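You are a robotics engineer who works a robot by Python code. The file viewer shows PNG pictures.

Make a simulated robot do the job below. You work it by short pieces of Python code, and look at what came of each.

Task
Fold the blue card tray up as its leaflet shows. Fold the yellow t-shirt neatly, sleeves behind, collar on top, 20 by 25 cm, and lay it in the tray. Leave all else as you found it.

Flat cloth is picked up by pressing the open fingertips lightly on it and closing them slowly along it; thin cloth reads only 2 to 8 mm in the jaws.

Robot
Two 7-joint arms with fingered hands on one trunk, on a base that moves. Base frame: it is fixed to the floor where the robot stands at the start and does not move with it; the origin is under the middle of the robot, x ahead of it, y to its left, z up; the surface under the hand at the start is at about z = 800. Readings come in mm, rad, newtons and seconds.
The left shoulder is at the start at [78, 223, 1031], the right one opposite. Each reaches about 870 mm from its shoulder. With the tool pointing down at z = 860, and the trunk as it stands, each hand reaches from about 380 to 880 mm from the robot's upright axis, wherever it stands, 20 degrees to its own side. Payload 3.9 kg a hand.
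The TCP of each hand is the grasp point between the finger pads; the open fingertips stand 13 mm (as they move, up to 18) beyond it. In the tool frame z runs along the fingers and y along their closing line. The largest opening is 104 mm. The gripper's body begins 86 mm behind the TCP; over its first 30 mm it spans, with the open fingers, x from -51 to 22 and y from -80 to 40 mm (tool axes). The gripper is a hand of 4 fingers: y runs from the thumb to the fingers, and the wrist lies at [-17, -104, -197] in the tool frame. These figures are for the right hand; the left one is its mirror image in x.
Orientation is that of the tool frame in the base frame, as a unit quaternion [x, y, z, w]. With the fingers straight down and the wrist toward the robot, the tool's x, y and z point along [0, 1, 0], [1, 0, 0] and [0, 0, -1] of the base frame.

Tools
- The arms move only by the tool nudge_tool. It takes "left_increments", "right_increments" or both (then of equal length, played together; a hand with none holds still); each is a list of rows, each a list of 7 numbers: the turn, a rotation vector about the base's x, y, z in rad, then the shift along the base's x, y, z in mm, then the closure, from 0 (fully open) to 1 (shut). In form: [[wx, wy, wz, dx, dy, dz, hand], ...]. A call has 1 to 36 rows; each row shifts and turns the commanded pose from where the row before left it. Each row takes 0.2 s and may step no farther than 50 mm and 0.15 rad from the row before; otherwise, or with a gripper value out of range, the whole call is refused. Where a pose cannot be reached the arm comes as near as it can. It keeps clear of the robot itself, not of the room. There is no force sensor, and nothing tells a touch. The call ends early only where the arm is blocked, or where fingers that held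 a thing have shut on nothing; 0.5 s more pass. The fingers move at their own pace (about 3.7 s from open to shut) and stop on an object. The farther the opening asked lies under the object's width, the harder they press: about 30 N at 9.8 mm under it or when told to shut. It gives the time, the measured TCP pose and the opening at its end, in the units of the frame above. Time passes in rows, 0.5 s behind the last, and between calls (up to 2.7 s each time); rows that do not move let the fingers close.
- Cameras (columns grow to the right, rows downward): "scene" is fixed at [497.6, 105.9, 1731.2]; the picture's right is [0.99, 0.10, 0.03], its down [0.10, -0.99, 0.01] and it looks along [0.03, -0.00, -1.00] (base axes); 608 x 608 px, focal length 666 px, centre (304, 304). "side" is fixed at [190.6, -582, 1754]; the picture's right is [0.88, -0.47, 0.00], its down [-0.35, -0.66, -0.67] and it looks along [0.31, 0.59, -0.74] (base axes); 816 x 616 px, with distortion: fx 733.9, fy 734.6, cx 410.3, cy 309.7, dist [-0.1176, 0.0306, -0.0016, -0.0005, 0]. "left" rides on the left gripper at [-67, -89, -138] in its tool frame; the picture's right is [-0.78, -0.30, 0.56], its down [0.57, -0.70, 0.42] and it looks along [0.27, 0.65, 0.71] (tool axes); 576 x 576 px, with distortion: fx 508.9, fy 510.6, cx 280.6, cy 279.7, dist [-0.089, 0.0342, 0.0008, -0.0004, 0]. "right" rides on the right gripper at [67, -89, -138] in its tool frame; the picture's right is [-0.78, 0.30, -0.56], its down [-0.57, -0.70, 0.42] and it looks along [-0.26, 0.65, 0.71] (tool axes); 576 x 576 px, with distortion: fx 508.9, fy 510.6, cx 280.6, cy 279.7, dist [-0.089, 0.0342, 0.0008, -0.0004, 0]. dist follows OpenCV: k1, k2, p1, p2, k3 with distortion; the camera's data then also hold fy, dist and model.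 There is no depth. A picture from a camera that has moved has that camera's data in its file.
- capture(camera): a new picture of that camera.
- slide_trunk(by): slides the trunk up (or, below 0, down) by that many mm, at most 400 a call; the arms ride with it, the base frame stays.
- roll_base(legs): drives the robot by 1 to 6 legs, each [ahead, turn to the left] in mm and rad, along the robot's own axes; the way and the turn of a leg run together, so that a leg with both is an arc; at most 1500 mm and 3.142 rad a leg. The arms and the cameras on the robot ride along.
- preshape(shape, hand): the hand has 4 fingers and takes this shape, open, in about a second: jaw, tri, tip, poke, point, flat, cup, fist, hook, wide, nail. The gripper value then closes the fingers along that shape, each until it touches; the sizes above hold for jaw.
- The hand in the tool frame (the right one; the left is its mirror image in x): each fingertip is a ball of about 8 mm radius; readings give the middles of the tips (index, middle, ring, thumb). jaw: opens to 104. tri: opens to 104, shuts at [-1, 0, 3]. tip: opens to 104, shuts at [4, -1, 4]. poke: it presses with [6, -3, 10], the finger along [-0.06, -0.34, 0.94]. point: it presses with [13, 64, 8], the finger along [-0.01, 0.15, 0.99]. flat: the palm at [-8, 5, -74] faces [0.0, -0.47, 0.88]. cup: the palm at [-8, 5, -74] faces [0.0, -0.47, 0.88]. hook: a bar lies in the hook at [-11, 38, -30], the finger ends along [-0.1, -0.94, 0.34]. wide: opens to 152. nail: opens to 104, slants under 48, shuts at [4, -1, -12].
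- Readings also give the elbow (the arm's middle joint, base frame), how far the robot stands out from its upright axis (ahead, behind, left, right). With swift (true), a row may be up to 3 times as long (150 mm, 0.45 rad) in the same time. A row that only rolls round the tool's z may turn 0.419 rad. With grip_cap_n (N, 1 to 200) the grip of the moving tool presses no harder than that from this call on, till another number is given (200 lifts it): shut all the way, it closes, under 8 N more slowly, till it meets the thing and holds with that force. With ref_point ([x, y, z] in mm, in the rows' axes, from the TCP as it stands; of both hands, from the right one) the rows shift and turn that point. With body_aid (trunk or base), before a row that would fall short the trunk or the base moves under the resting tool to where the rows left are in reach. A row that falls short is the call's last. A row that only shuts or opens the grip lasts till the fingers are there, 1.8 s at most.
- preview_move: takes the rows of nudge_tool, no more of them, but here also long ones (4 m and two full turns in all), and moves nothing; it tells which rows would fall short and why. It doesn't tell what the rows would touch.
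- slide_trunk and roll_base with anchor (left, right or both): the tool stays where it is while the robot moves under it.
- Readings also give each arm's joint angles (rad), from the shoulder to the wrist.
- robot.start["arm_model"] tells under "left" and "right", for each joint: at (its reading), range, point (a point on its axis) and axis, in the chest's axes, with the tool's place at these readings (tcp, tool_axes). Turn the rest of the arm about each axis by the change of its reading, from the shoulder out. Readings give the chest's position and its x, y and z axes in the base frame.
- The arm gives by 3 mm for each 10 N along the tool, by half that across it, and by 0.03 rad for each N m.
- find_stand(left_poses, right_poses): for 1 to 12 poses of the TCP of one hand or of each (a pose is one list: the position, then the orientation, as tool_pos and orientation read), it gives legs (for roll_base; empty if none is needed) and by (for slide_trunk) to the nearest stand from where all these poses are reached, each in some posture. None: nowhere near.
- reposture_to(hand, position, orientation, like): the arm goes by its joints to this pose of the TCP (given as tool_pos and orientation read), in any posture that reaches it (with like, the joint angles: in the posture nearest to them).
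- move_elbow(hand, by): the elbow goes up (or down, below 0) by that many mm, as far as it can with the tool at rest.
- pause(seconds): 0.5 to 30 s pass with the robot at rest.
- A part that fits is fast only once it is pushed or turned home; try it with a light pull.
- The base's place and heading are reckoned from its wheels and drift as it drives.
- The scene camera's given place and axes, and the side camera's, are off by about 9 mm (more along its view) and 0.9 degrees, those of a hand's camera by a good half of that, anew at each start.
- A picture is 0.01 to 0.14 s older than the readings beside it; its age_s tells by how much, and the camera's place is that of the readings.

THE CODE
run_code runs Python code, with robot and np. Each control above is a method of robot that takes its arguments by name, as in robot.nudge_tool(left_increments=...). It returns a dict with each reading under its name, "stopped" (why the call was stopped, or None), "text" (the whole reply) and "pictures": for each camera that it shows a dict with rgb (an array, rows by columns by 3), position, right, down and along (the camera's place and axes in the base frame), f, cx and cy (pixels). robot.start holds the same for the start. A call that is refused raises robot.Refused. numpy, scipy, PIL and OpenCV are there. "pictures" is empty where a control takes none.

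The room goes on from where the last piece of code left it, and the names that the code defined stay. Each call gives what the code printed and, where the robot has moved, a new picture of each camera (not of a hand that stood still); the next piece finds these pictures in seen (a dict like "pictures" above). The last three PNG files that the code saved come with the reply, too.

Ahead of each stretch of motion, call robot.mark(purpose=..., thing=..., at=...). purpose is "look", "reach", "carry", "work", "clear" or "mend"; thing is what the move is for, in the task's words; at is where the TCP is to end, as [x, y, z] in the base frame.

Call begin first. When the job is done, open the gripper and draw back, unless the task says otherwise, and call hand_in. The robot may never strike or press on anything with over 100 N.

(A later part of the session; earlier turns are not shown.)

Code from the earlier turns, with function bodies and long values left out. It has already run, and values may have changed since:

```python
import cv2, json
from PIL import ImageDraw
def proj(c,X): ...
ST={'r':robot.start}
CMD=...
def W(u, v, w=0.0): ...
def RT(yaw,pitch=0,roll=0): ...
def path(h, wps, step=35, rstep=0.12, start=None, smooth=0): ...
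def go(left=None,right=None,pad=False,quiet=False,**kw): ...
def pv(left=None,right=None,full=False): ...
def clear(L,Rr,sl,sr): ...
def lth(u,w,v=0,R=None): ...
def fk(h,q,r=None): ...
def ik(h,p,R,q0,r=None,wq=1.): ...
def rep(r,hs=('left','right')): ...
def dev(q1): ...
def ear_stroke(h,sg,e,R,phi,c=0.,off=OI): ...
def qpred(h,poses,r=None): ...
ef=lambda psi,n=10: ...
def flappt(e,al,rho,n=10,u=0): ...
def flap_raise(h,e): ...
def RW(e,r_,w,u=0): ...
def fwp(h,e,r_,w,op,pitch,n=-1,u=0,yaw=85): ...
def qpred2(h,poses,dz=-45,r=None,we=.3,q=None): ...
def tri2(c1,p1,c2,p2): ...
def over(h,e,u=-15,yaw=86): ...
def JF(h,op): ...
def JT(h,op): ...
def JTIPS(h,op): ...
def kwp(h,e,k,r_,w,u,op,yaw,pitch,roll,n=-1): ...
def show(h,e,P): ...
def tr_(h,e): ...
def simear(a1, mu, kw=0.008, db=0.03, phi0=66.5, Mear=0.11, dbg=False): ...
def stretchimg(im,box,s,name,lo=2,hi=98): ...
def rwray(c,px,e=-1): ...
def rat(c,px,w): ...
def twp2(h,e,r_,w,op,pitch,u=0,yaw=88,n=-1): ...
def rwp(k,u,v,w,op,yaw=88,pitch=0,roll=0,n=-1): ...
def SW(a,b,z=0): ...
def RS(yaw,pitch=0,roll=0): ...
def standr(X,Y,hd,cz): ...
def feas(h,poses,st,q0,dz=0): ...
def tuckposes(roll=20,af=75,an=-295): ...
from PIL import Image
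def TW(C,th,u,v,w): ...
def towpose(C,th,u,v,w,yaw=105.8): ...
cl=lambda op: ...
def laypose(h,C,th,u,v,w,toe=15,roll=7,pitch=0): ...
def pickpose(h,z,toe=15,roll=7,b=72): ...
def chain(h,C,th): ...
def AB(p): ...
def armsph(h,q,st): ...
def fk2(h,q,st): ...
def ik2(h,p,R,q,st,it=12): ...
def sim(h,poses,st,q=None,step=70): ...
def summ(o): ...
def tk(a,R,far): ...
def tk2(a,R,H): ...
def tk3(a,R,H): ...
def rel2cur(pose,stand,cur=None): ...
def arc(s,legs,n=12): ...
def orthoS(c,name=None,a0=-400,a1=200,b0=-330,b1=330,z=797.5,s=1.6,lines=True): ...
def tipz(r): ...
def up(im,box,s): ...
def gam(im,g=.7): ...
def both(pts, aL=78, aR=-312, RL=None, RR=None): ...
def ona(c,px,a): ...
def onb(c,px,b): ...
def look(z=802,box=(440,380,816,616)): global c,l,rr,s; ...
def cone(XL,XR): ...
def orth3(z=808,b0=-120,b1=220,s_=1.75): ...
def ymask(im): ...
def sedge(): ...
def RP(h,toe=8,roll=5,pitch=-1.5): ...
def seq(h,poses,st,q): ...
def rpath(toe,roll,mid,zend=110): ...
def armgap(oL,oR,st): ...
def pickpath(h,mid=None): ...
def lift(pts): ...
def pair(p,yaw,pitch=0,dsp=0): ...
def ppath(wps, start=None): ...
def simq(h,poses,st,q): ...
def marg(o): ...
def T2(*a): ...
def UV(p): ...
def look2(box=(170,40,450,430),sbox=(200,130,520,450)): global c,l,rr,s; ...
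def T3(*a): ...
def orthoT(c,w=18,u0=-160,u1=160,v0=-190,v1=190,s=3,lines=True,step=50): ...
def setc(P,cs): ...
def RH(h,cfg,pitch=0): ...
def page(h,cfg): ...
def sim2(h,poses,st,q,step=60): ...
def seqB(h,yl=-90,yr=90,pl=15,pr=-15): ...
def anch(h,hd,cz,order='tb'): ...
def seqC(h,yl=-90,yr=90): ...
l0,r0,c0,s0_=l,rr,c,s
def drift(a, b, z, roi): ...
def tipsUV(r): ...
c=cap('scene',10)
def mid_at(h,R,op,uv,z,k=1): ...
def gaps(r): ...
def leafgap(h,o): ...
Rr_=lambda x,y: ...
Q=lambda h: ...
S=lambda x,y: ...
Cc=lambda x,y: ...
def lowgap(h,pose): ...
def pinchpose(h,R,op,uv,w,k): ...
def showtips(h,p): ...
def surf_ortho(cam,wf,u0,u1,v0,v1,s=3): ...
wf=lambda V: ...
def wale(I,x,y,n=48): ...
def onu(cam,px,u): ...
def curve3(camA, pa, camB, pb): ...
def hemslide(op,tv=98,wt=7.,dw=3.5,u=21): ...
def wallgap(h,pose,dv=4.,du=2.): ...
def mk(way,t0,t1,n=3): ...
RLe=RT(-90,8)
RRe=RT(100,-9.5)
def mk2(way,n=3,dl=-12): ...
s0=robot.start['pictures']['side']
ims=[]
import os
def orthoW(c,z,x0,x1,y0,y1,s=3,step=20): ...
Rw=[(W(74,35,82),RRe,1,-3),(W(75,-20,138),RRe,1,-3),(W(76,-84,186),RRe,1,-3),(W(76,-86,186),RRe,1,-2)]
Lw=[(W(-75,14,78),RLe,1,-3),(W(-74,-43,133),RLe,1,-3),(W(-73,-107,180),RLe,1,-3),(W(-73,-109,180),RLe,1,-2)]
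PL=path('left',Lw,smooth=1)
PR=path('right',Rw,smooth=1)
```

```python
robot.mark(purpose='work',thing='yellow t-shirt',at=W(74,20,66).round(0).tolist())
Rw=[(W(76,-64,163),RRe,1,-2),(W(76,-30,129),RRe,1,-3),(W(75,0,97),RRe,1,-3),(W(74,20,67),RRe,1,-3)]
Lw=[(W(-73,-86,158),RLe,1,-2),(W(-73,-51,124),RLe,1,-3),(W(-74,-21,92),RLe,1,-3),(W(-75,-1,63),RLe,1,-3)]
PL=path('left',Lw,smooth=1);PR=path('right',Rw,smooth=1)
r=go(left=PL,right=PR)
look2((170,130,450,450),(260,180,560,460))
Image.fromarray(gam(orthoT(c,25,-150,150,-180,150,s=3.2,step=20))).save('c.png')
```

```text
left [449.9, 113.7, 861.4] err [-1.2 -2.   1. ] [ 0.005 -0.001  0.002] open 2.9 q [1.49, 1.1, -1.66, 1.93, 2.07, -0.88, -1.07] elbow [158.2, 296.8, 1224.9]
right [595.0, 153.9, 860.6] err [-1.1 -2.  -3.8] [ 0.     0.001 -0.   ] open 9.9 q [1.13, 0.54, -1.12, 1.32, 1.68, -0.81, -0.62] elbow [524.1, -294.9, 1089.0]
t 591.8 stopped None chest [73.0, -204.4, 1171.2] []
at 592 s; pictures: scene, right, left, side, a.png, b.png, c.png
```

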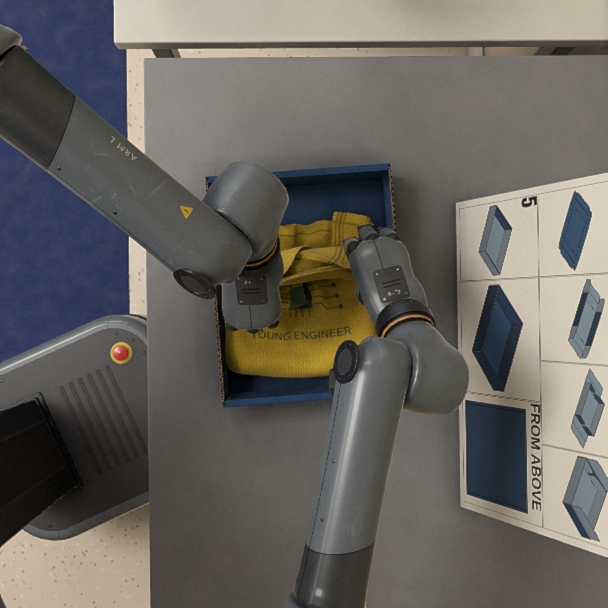

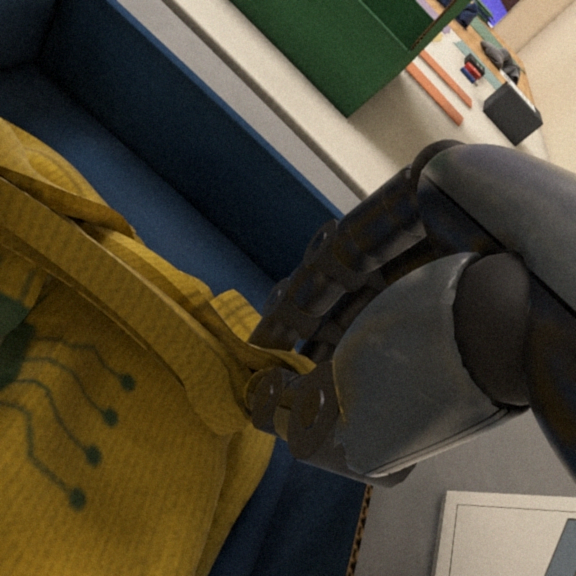

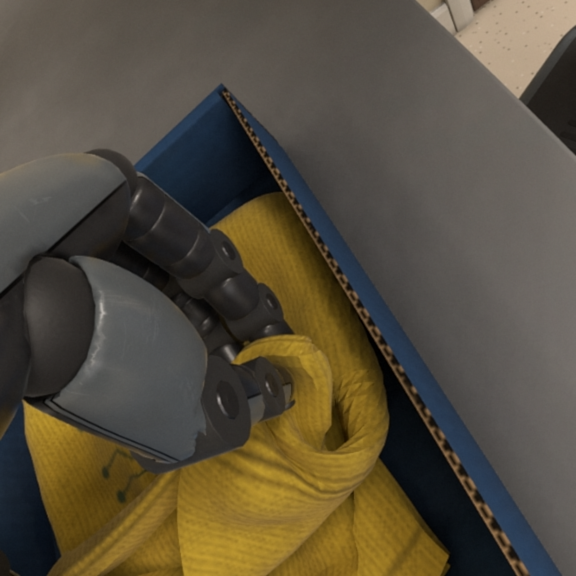

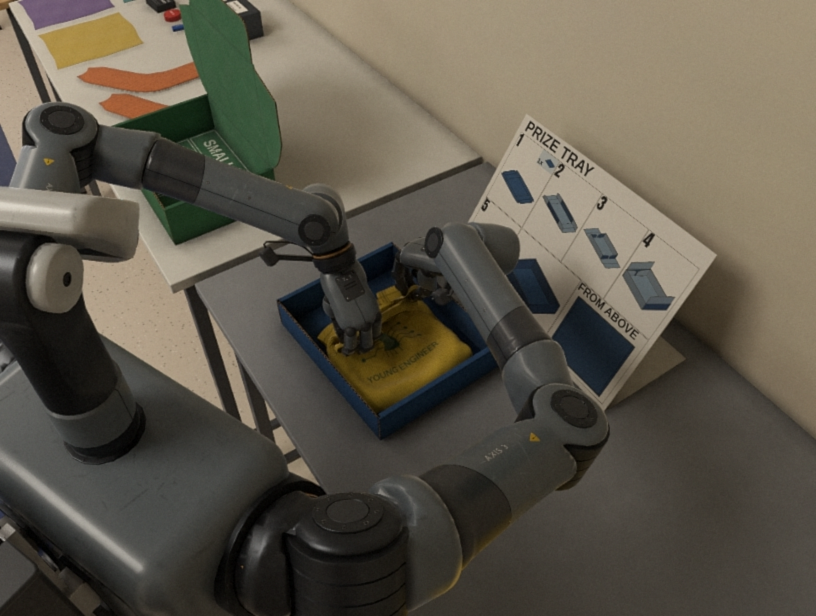

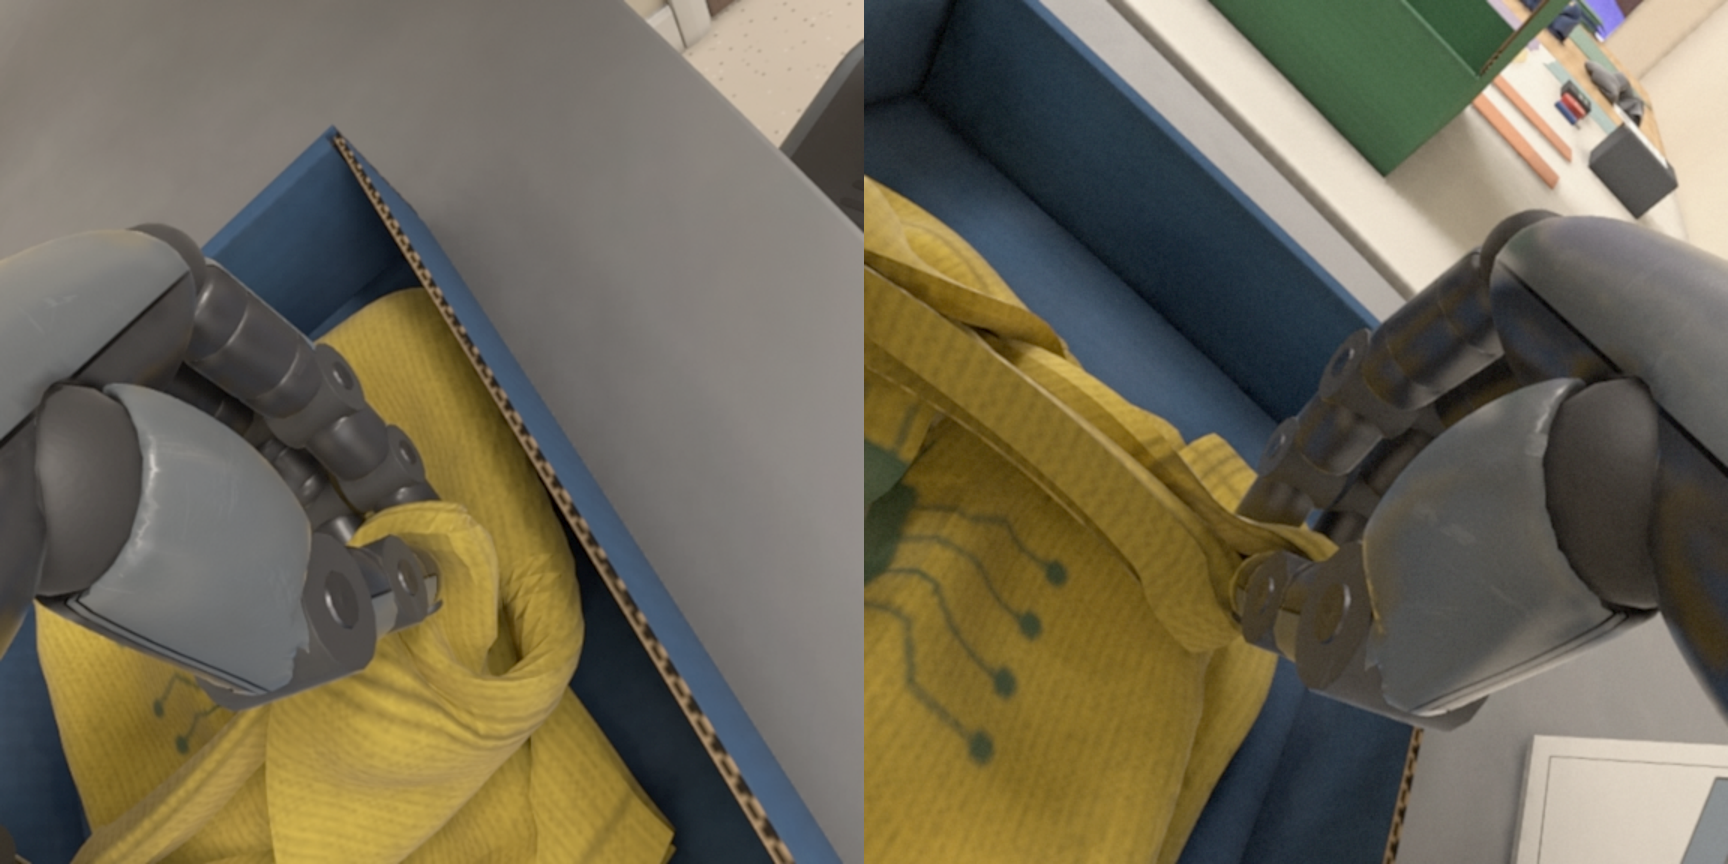

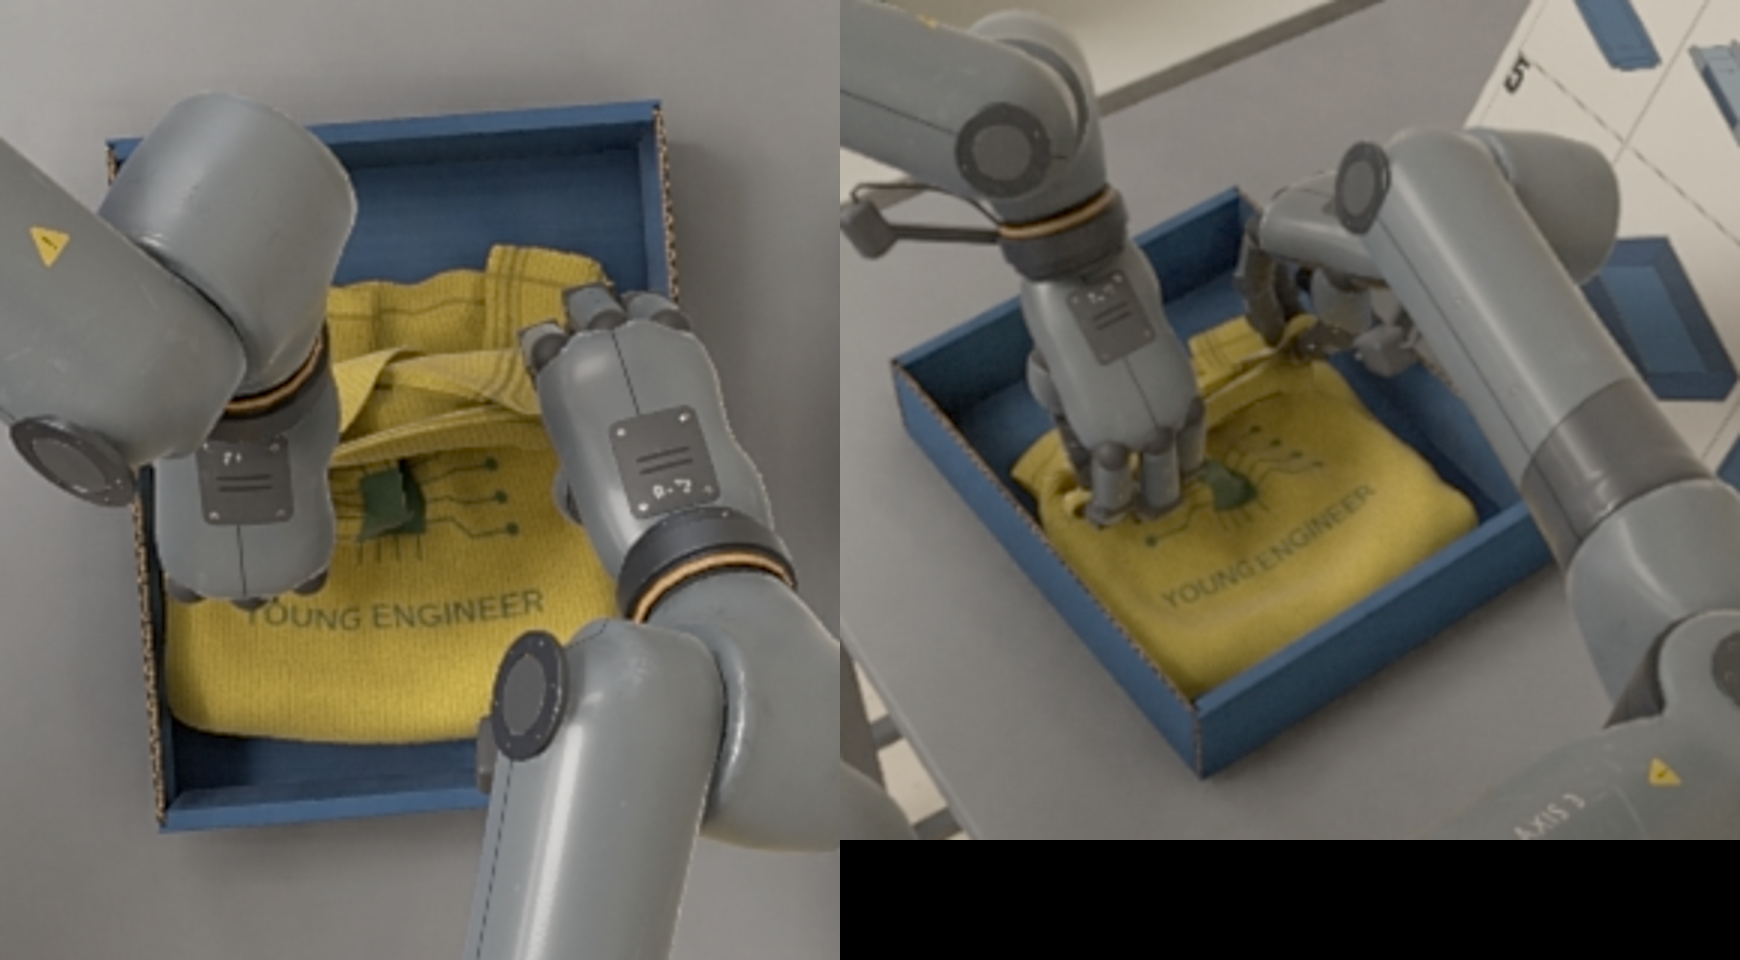

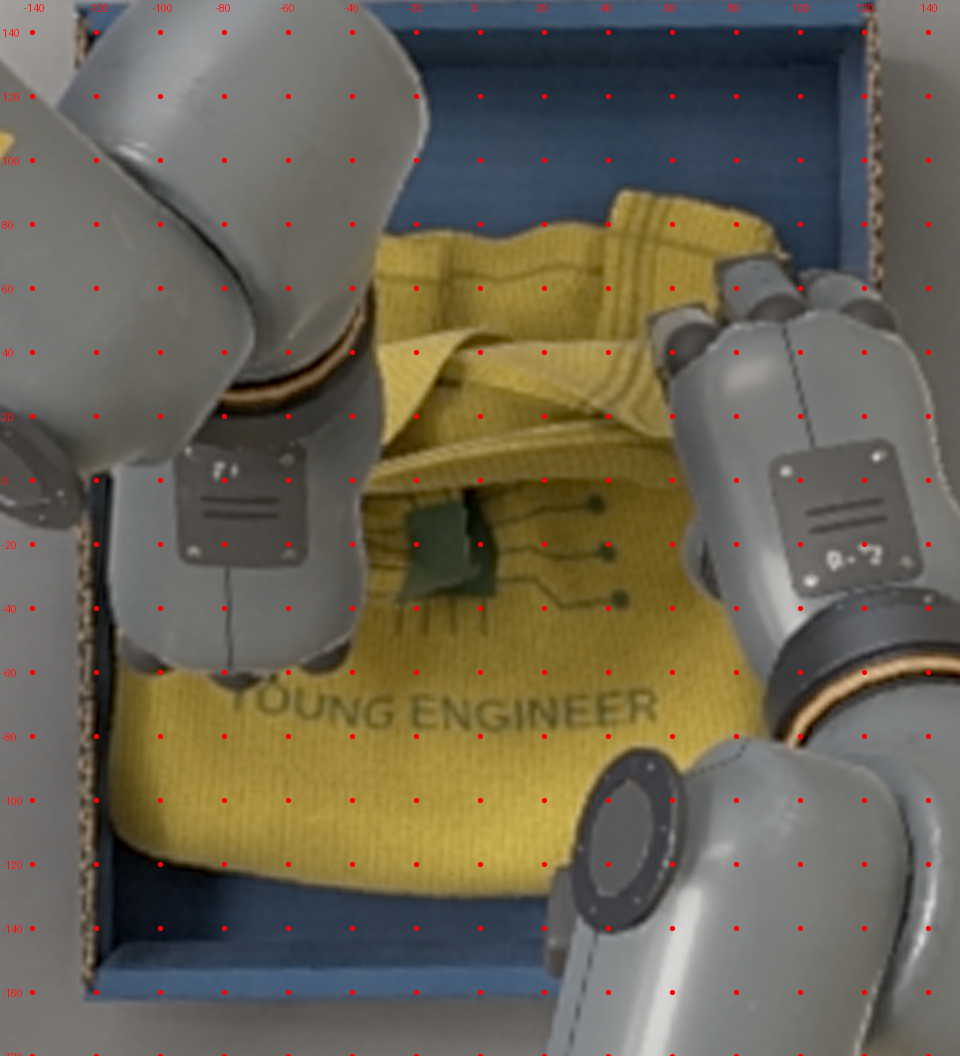

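```python
for v,w,p,op in ((66,44,8,3),(66,44,8,25),(66,46,15,3),(66,46,15,25),(70,50,20,3),(70,50,20,25),(80,45,0,25),(90,45,-15,25),(100,42,-30,25),(108,42,-35,25),(112,50,-35,25)):
    print('R',v,w,p,op,wallgap('right',[W(73,v,w),RT(100,p),cl(op)]))
for v,w,p,op in ((44,41,-20,3),(44,41,-20,25),(50,43,-30,3),(50,43,-30,25),(70,40,-10,25),(90,38,10,25),(105,36,20,25),(115,36,30,25)):
    print('L',v,w,p,op,wallgap('left',[W(-78,v,w),RT(-90,p),cl(op)]))
```

```text
R 66 44 8 3 [15, 165, 160, 5]
R 66 44 8 25 [14, 165, 160, 6]
R 66 46 15 3 [11, 174, 159, 4]
R 66 46 15 25 [10, 172, 159, 6]
R 70 50 20 3 [5, 183, 159, 4]
R 70 50 20 25 [4, 179, 158, 6]
R 80 45 0 25 [9, 153, 161, 7]
R 90 45 -15 25 [8, 115, 154, 7]
R 100 42 -30 25 [4, 60, 140, 6]
R 108 42 -35 25 [-2, 45, 136, 6]
R 112 50 -35 25 [-6, 54, 139, 6]
L 44 41 -20 3 [30, 152, 17, 152]
L 44 41 -20 25 [30, 151, 17, 153]
L 50 43 -30 3 [14, 167, 17, 153]
L 50 43 -30 25 [14, 163, 17, 153]
L 70 40 -10 25 [16, 168, 16, 152]
L 90 38 10 25 [10, 175, 16, 152]
L 105 36 20 25 [0, 186, 16, 152]
L 115 36 30 25 [-5, 192, 16, 152]
at 592 s; pictures: none, as the robot has not moved
```

```python
Rw=[(W(73,44,56),RT(100,2),1,-3),(W(73,64,46),RT(100,12),1,-3)]
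Lw=[(W(-77,24,52),RT(-90,-7),1,-3),(W(-78,43,43),RT(-90,-22),1,-3)]
PL=path('left',Lw,smooth=1);PR=path('right',Rw,smooth=1)
print(clear(PL,PR,'jaw','jaw'))
_=pv(left=PL,right=PR)
robot.mark(purpose='work',thing='yellow t-shirt',at=W(73,64,46).round(0).tolist())
r=go(left=PL,right=PR)
look2((170,130,450,450),(260,180,560,460))
Image.fromarray(gam(orthoT(c,25,-150,150,-180,150,s=3.2,step=20))).save('c.png')
```

```text
[73, 72, 71, 71, 70, 70]
every row is in reach
left fingertips at the last pose, as now bent (base frame): [[435.0, 144.0, 842.0], [453.0, 148.0, 841.0], [471.0, 157.0, 842.0], [440.0, 160.0, 839.0]]
right fingertips at the last pose, as now bent (base frame): [[578.0, 204.0, 836.0], [596.0, 211.0, 835.0], [615.0, 214.0, 839.0], [590.0, 191.0, 841.0]]
left [440.9, 156.8, 841.9] err [-1.5 -2.1  1.5] [ 0.003 -0.     0.004] open 1.6 q [1.07, 1.1, -1.31, 1.5, 2.58, -1.2, -1.71] elbow [121.9, 308.1, 1142.0]
right [588.5, 196.4, 840.3] err [-0.9 -3.  -3.1] [ 0.001 -0.     0.   ] open 9.9 q [1.38, 0.12, -1.25, 0.74, 1.61, -1.06, -0.59] elbow [468.1, -165.9, 1121.0]
t 594.4 stopped None chest [73.2, -205.5, 1171.0] []
at 594 s; pictures: scene, right, left, side, a.png, b.png, c.png
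```

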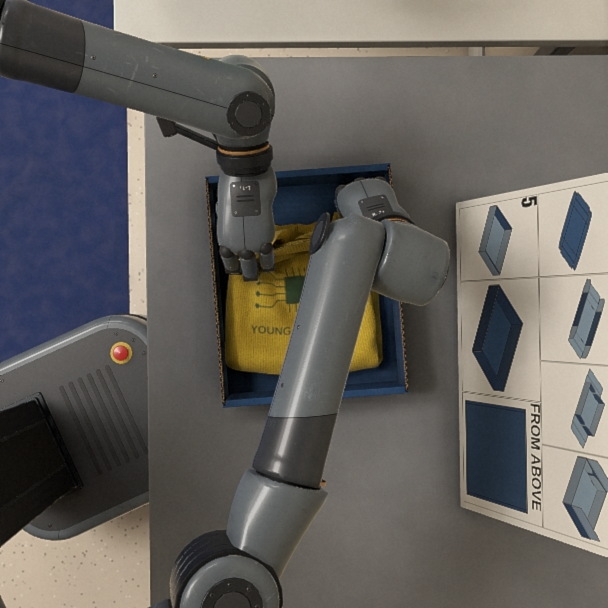

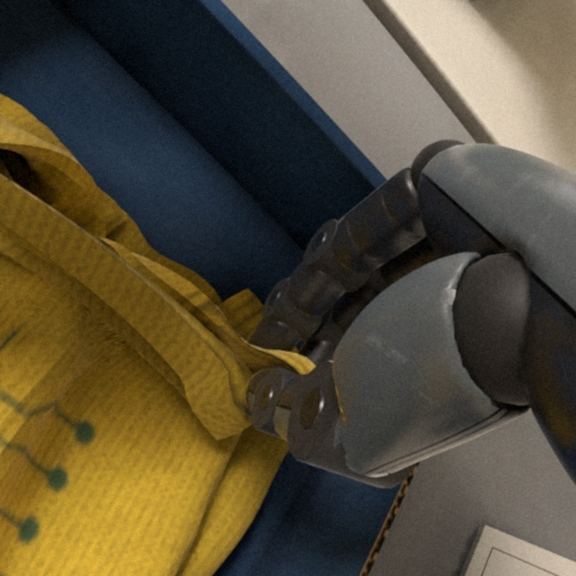

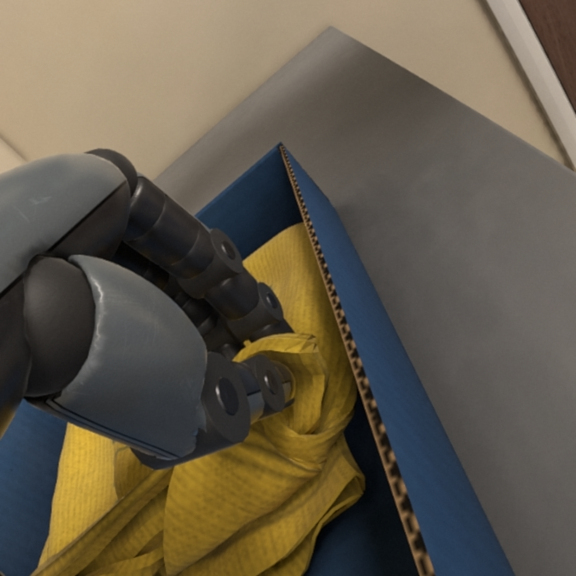

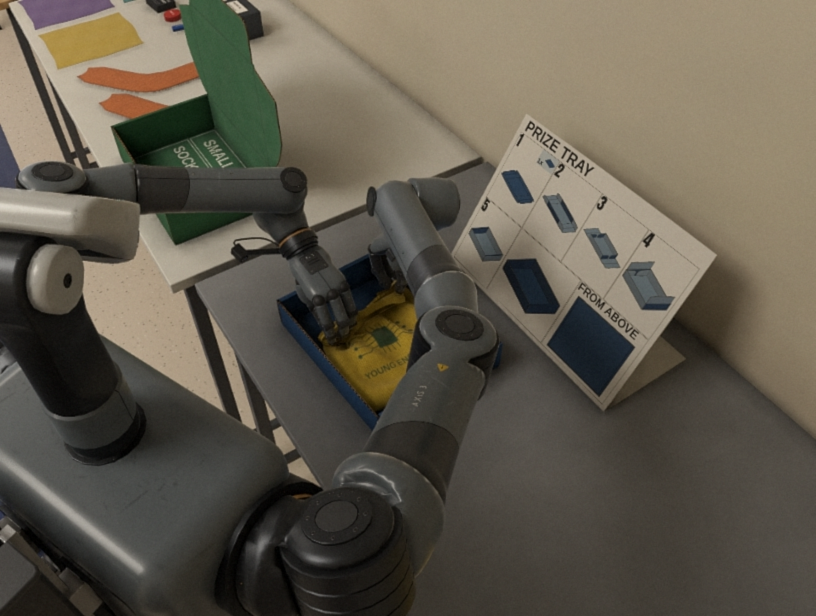

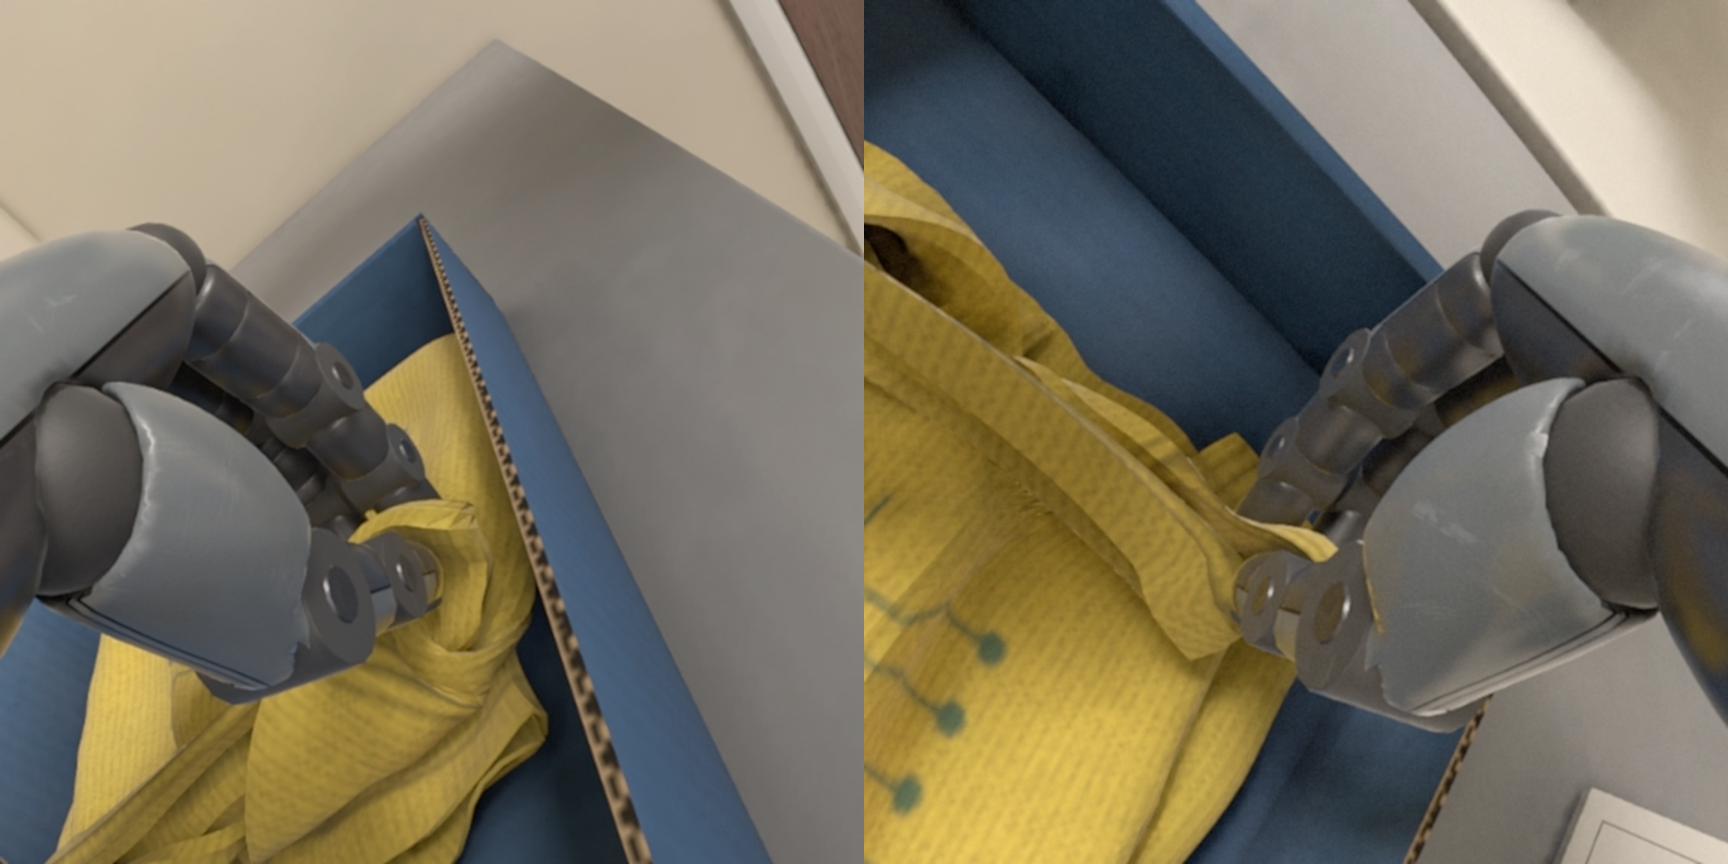

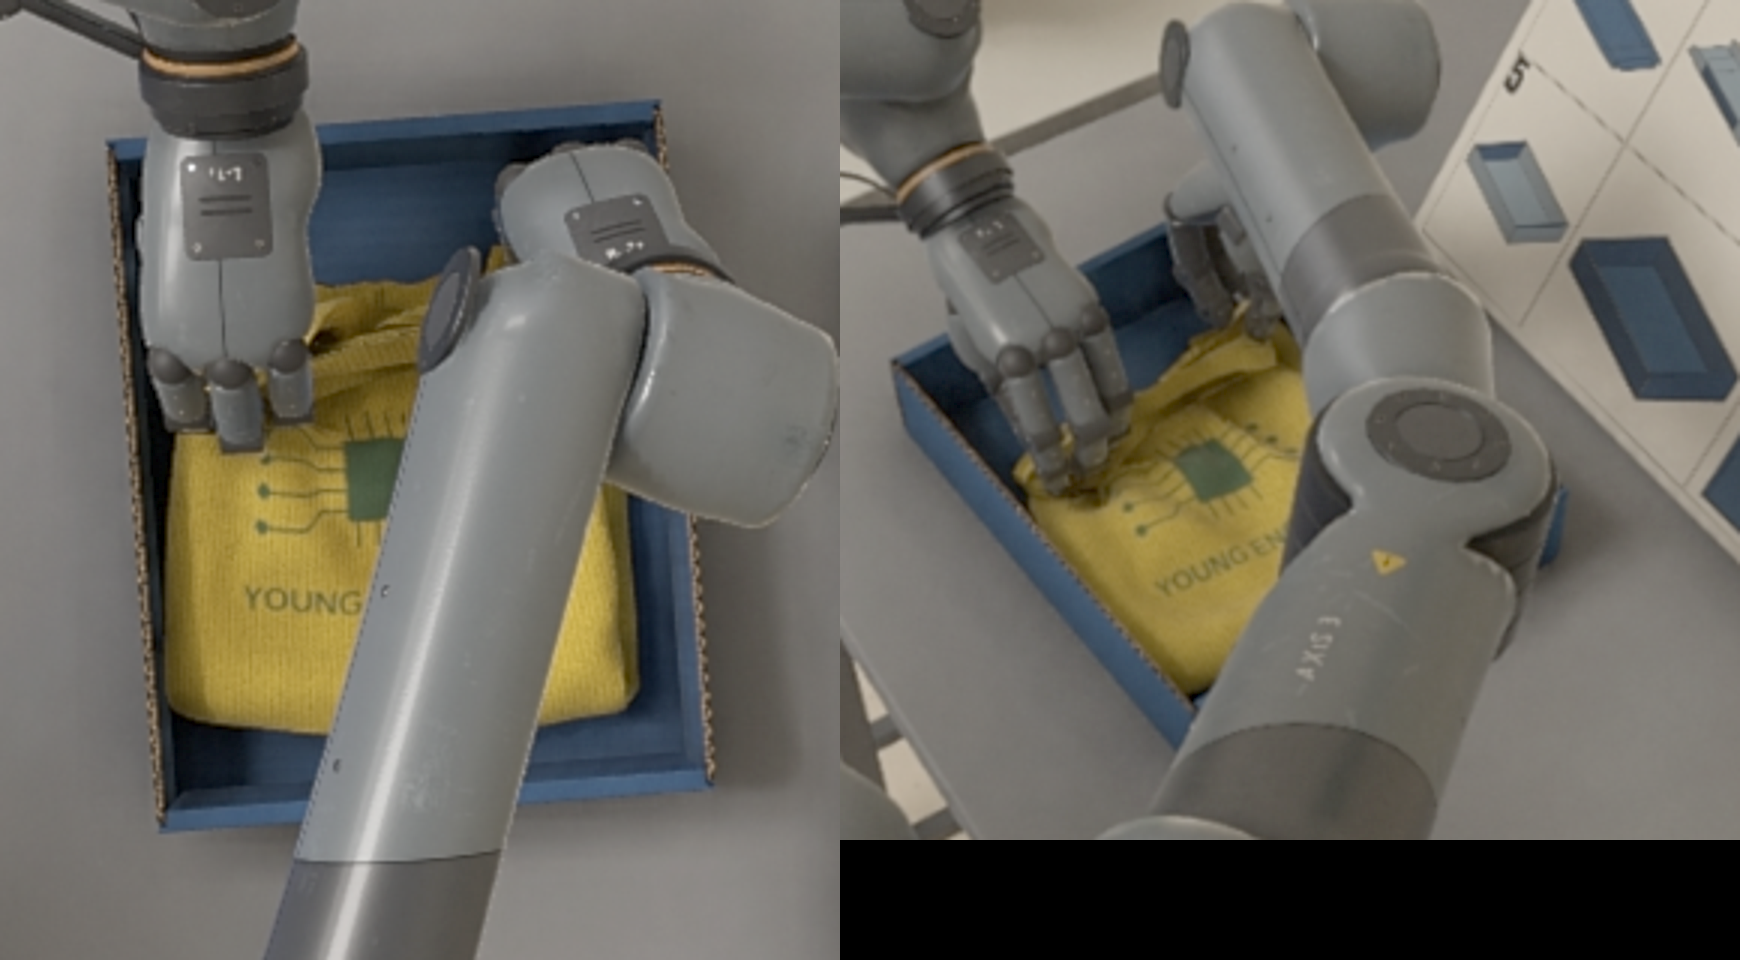

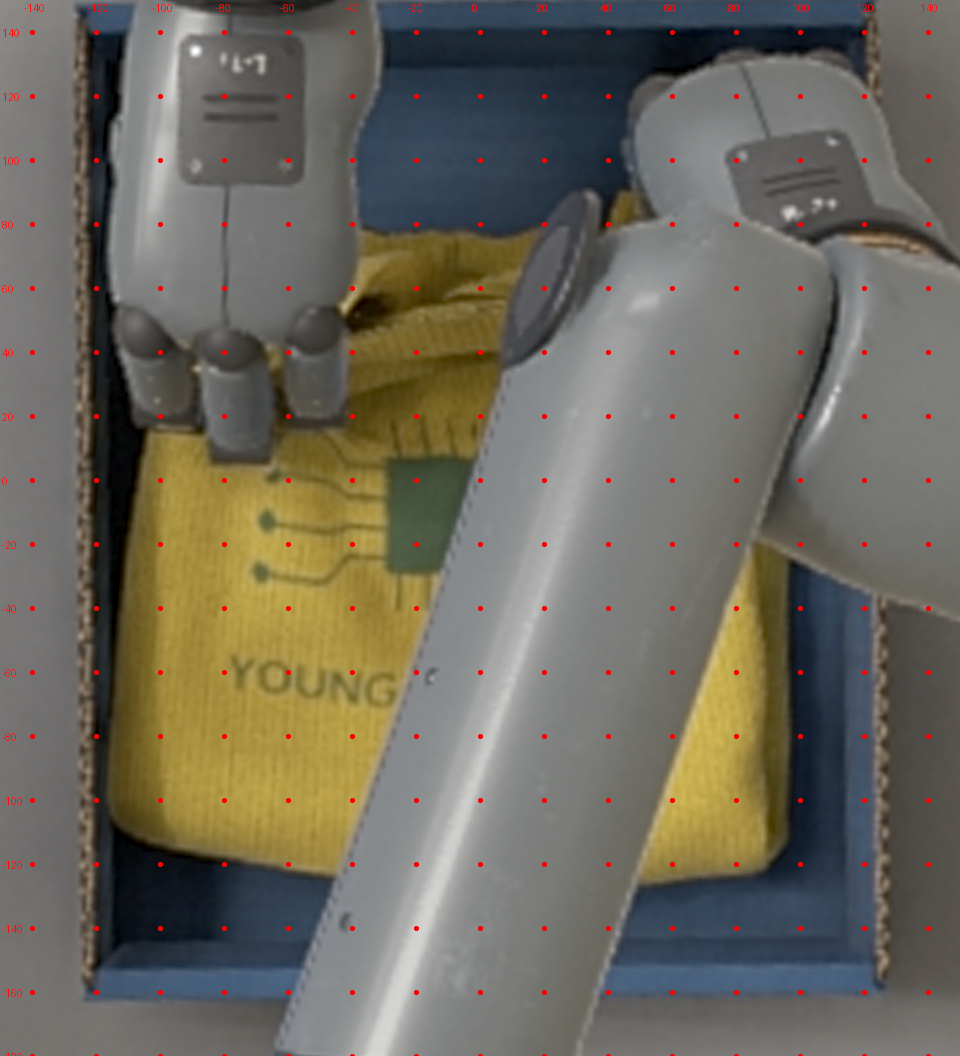

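```python
showtips('left',CMD['left']);showtips('right',CMD['right'])
LP=[pinchpose('left',RT(-90,p),op,(u,v),w,'fing') for u,v,w,p,op in ((-77,30,43,-10,16),(-76,33,42,8,32),(-75,48,44,25,44),(-74,72,50,35,48),(-74,94,52,38,48),(-74,104,68,38,48))]
RP=[pinchpose('right',RT(100,p),op,(u,v),w,'thumb') for u,v,w,p,op in ((72,54,44,3,22),(70,52,42,-12,36),(67,58,44,-27,46),(65,76,51,-37,50),(65,96,54,-42,50),(65,104,70,-42,50))]
for p in LP: print('L',UV(p[0]).round(0),wallgap('left',p),end=' ');showtips('left',p)
for p in RP: print('R',UV(p[0]).round(0),wallgap('right',p),end=' ');showtips('right',p)
PL=path('left',[(*p,-3) for p in LP],smooth=1,rstep=.14);PR=path('right',[(*p,-3) for p in RP],smooth=1,rstep=.14)
print(len(PL),len(PR),clear(PL,PR,'jaw','jaw'))
_=pv(left=PL,right=PR)
```

```text
[[-87.0, 34.5, 40.6], [-67.4, 34.5, 42.1], [-45.0, 33.8, 46.5], [-78.0, 48.6, 38.1]]
[[63.1, 68.1, 39.3], [82.3, 72.2, 40.5], [103.8, 79.1, 43.8], [74.3, 56.7, 45.0]]
L [-78.  46.  45.] [40, 145, 17, 152] [[-86.8, 30.1, 42.3], [-67.2, 29.9, 43.7], [-44.8, 28.3, 47.9], [-77.8, 60.2, 39.9]]
L [-77.  55.  50.] [44, 142, 18, 151] [[-85.8, 33.3, 41.3], [-66.2, 32.7, 42.7], [-43.8, 29.8, 46.1], [-76.8, 78.5, 50.6]]
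L [-76.  73.  61.] [31, 152, 19, 150] [[-84.8, 48.5, 43.5], [-65.2, 47.5, 44.5], [-42.8, 43.8, 47.0], [-75.8, 99.9, 70.6]]
L [-75.  95.  72.] [23, 172, 20, 149] [[-83.8, 72.6, 49.6], [-64.2, 71.4, 50.4], [-41.8, 67.3, 52.2], [-74.8, 121.7, 87.5]]
L [-75. 116.  75.] [23, 192, 20, 149] [[-83.8, 94.6, 51.6], [-64.2, 93.4, 52.4], [-41.8, 89.2, 54.0], [-74.8, 141.7, 92.1]]
L [-75. 126.  91.] [29, 204, 21, 150] [[-83.8, 104.6, 67.6], [-64.2, 103.4, 68.4], [-41.8, 99.2, 70.0], [-74.8, 151.7, 108.1]]
R [69. 72. 46.] [15, 156, 156, 10] [[56.9, 87.7, 39.2], [76.1, 91.7, 40.6], [97.7, 98.0, 44.3], [72.0, 54.0, 44.0]]
R [66. 76. 50.] [19, 119, 154, 15] [[52.5, 99.2, 49.6], [71.8, 102.8, 51.0], [93.6, 108.1, 55.2], [70.0, 52.0, 42.0]]
R [63. 83. 60.] [15, 80, 141, 20] [[48.6, 110.4, 68.7], [68.0, 113.6, 70.1], [90.0, 117.8, 74.6], [67.0, 58.0, 44.0]]
R [ 61. 100.  72.] [20, 60, 134, 31] [[47.0, 126.5, 87.2], [66.3, 129.5, 88.6], [88.5, 132.9, 93.0], [65.0, 76.0, 51.0]]
R [ 61. 118.  77.] [27, 53, 132, 36] [[47.5, 143.2, 94.7], [66.9, 146.0, 96.0], [89.1, 149.1, 100.4], [65.0, 96.0, 54.0]]
R [ 61. 126.  93.] [29, 71, 139, 44] [[47.5, 151.2, 110.7], [66.9, 154.0, 112.0], [89.1, 157.1, 116.4], [65.0, 104.0, 70.0]]
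18 18 [69, 68, 68, 68, 69, 69, 69, 69, 69, 68, 68, 68, 68, 68, 68, 68, 68, 68]
every row is in reach
left fingertips at the last pose, as now bent (base frame): [[426.0, 232.0, 878.0], [445.0, 235.0, 880.0], [463.0, 241.0, 886.0], [432.0, 242.0, 890.0]]
right fingertips at the last pose, as now bent (base frame): [[559.0, 263.0, 893.0], [576.0, 270.0, 894.0], [596.0, 271.0, 894.0], [569.0, 253.0, 883.0]]
at 594 s; pictures: scene, side
```

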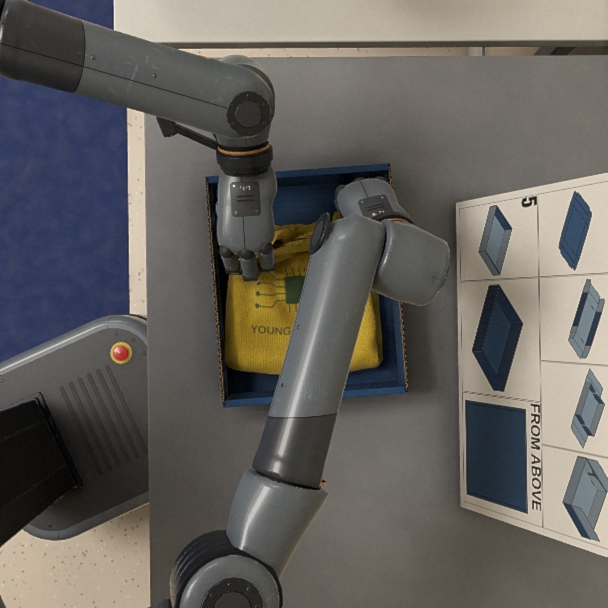

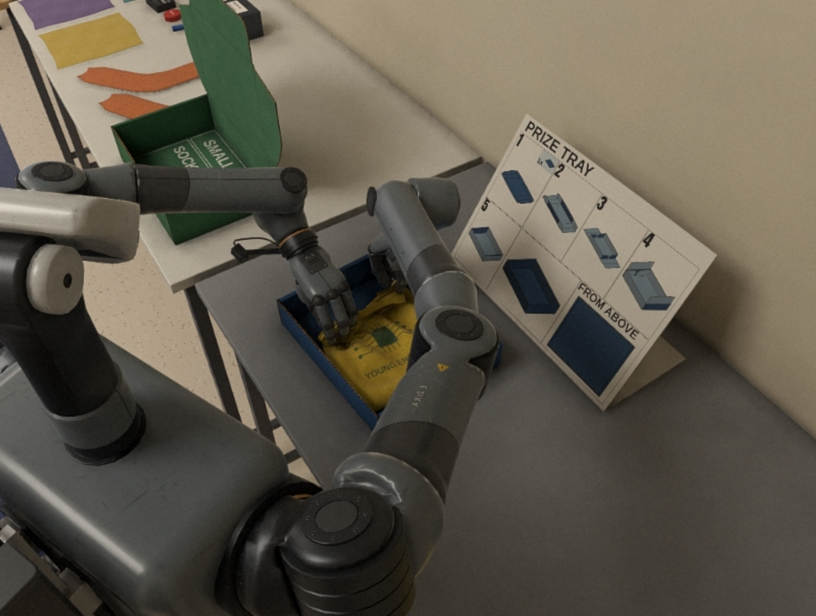

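```python
oL=simq('left',PL,ST['r'],Q('left'));oR=simq('right',PR,ST['r'],Q('right'))
print(oL[2::3].round(2));print(oR[2::3].round(2));print(armgap(oL,oR,ST['r'])[::3],leafgap('right',oR)[::3])
if np.abs(oL[:9,5]).min()>.25 and np.abs(oR[:9,5]).min()>.25:
    robot.mark(purpose='work',thing='yellow t-shirt',at=PR[8][0].round(0).tolist())
    r=go(left=PL[:9],right=PR[:9])
    look2((170,130,450,450),(260,180,560,460))
    Image.fromarray(gam(orthoT(c,25,-150,150,-180,150,s=3.2,step=20))).save('c.png')
```

```text
[[ 1.18  1.14 -1.4   1.64  2.4  -1.09 -1.55  0.  ]
 [ 1.35  1.16 -1.55  1.83  2.08 -0.99 -1.23  0.  ]
 [ 1.48  1.13 -1.67  1.94  1.77 -1.03 -0.93  0.  ]
 [ 1.54  1.11 -1.73  1.97  1.63 -1.11 -0.82  0.  ]
 [ 1.55  1.12 -1.75  1.96  1.6  -1.14 -0.83  0.  ]
 [ 1.57  1.16 -1.74  1.96  1.63 -1.16 -0.86  0.  ]]
[[ 1.31  0.21 -1.2   0.89  1.62 -0.95 -0.59  0.  ]
 [ 1.16  0.33 -1.09  1.08  1.68 -0.79 -0.71  0.  ]
 [ 1.01  0.34 -0.91  1.12  1.82 -0.72 -0.96  0.  ]
 [ 0.95  0.27 -0.76  1.04  1.93 -0.74 -1.19  0.  ]
 [ 0.95  0.19 -0.67  0.93  1.99 -0.77 -1.33  0.  ]
 [ 0.98  0.19 -0.68  0.93  1.99 -0.76 -1.3   0.  ]]
[69, 68, 69, 68, 68, 68] [114, 122, 131, 118, 107, 105]
left [438.9, 186.6, 858.9] err [-1.8 -2.3  0.8] [ 0.006 -0.     0.003] open 43.7 q [1.5, 1.13, -1.69, 1.96, 1.77, -1.02, -0.91] elbow [148.9, 299.9, 1227.3]
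right [576.3, 215.4, 854.3] err [-0.3 -2.4 -3.1] [-0.001 -0.    -0.003] open 44.6 q [1.01, 0.36, -0.92, 1.13, 1.83, -0.7, -0.96] elbow [494.8, -266.0, 1045.1]
t 596.8 stopped None chest [73.0, -204.4, 1171.0] []
at 597 s; pictures: scene, right, left, side, a.png, b.png, c.png
```

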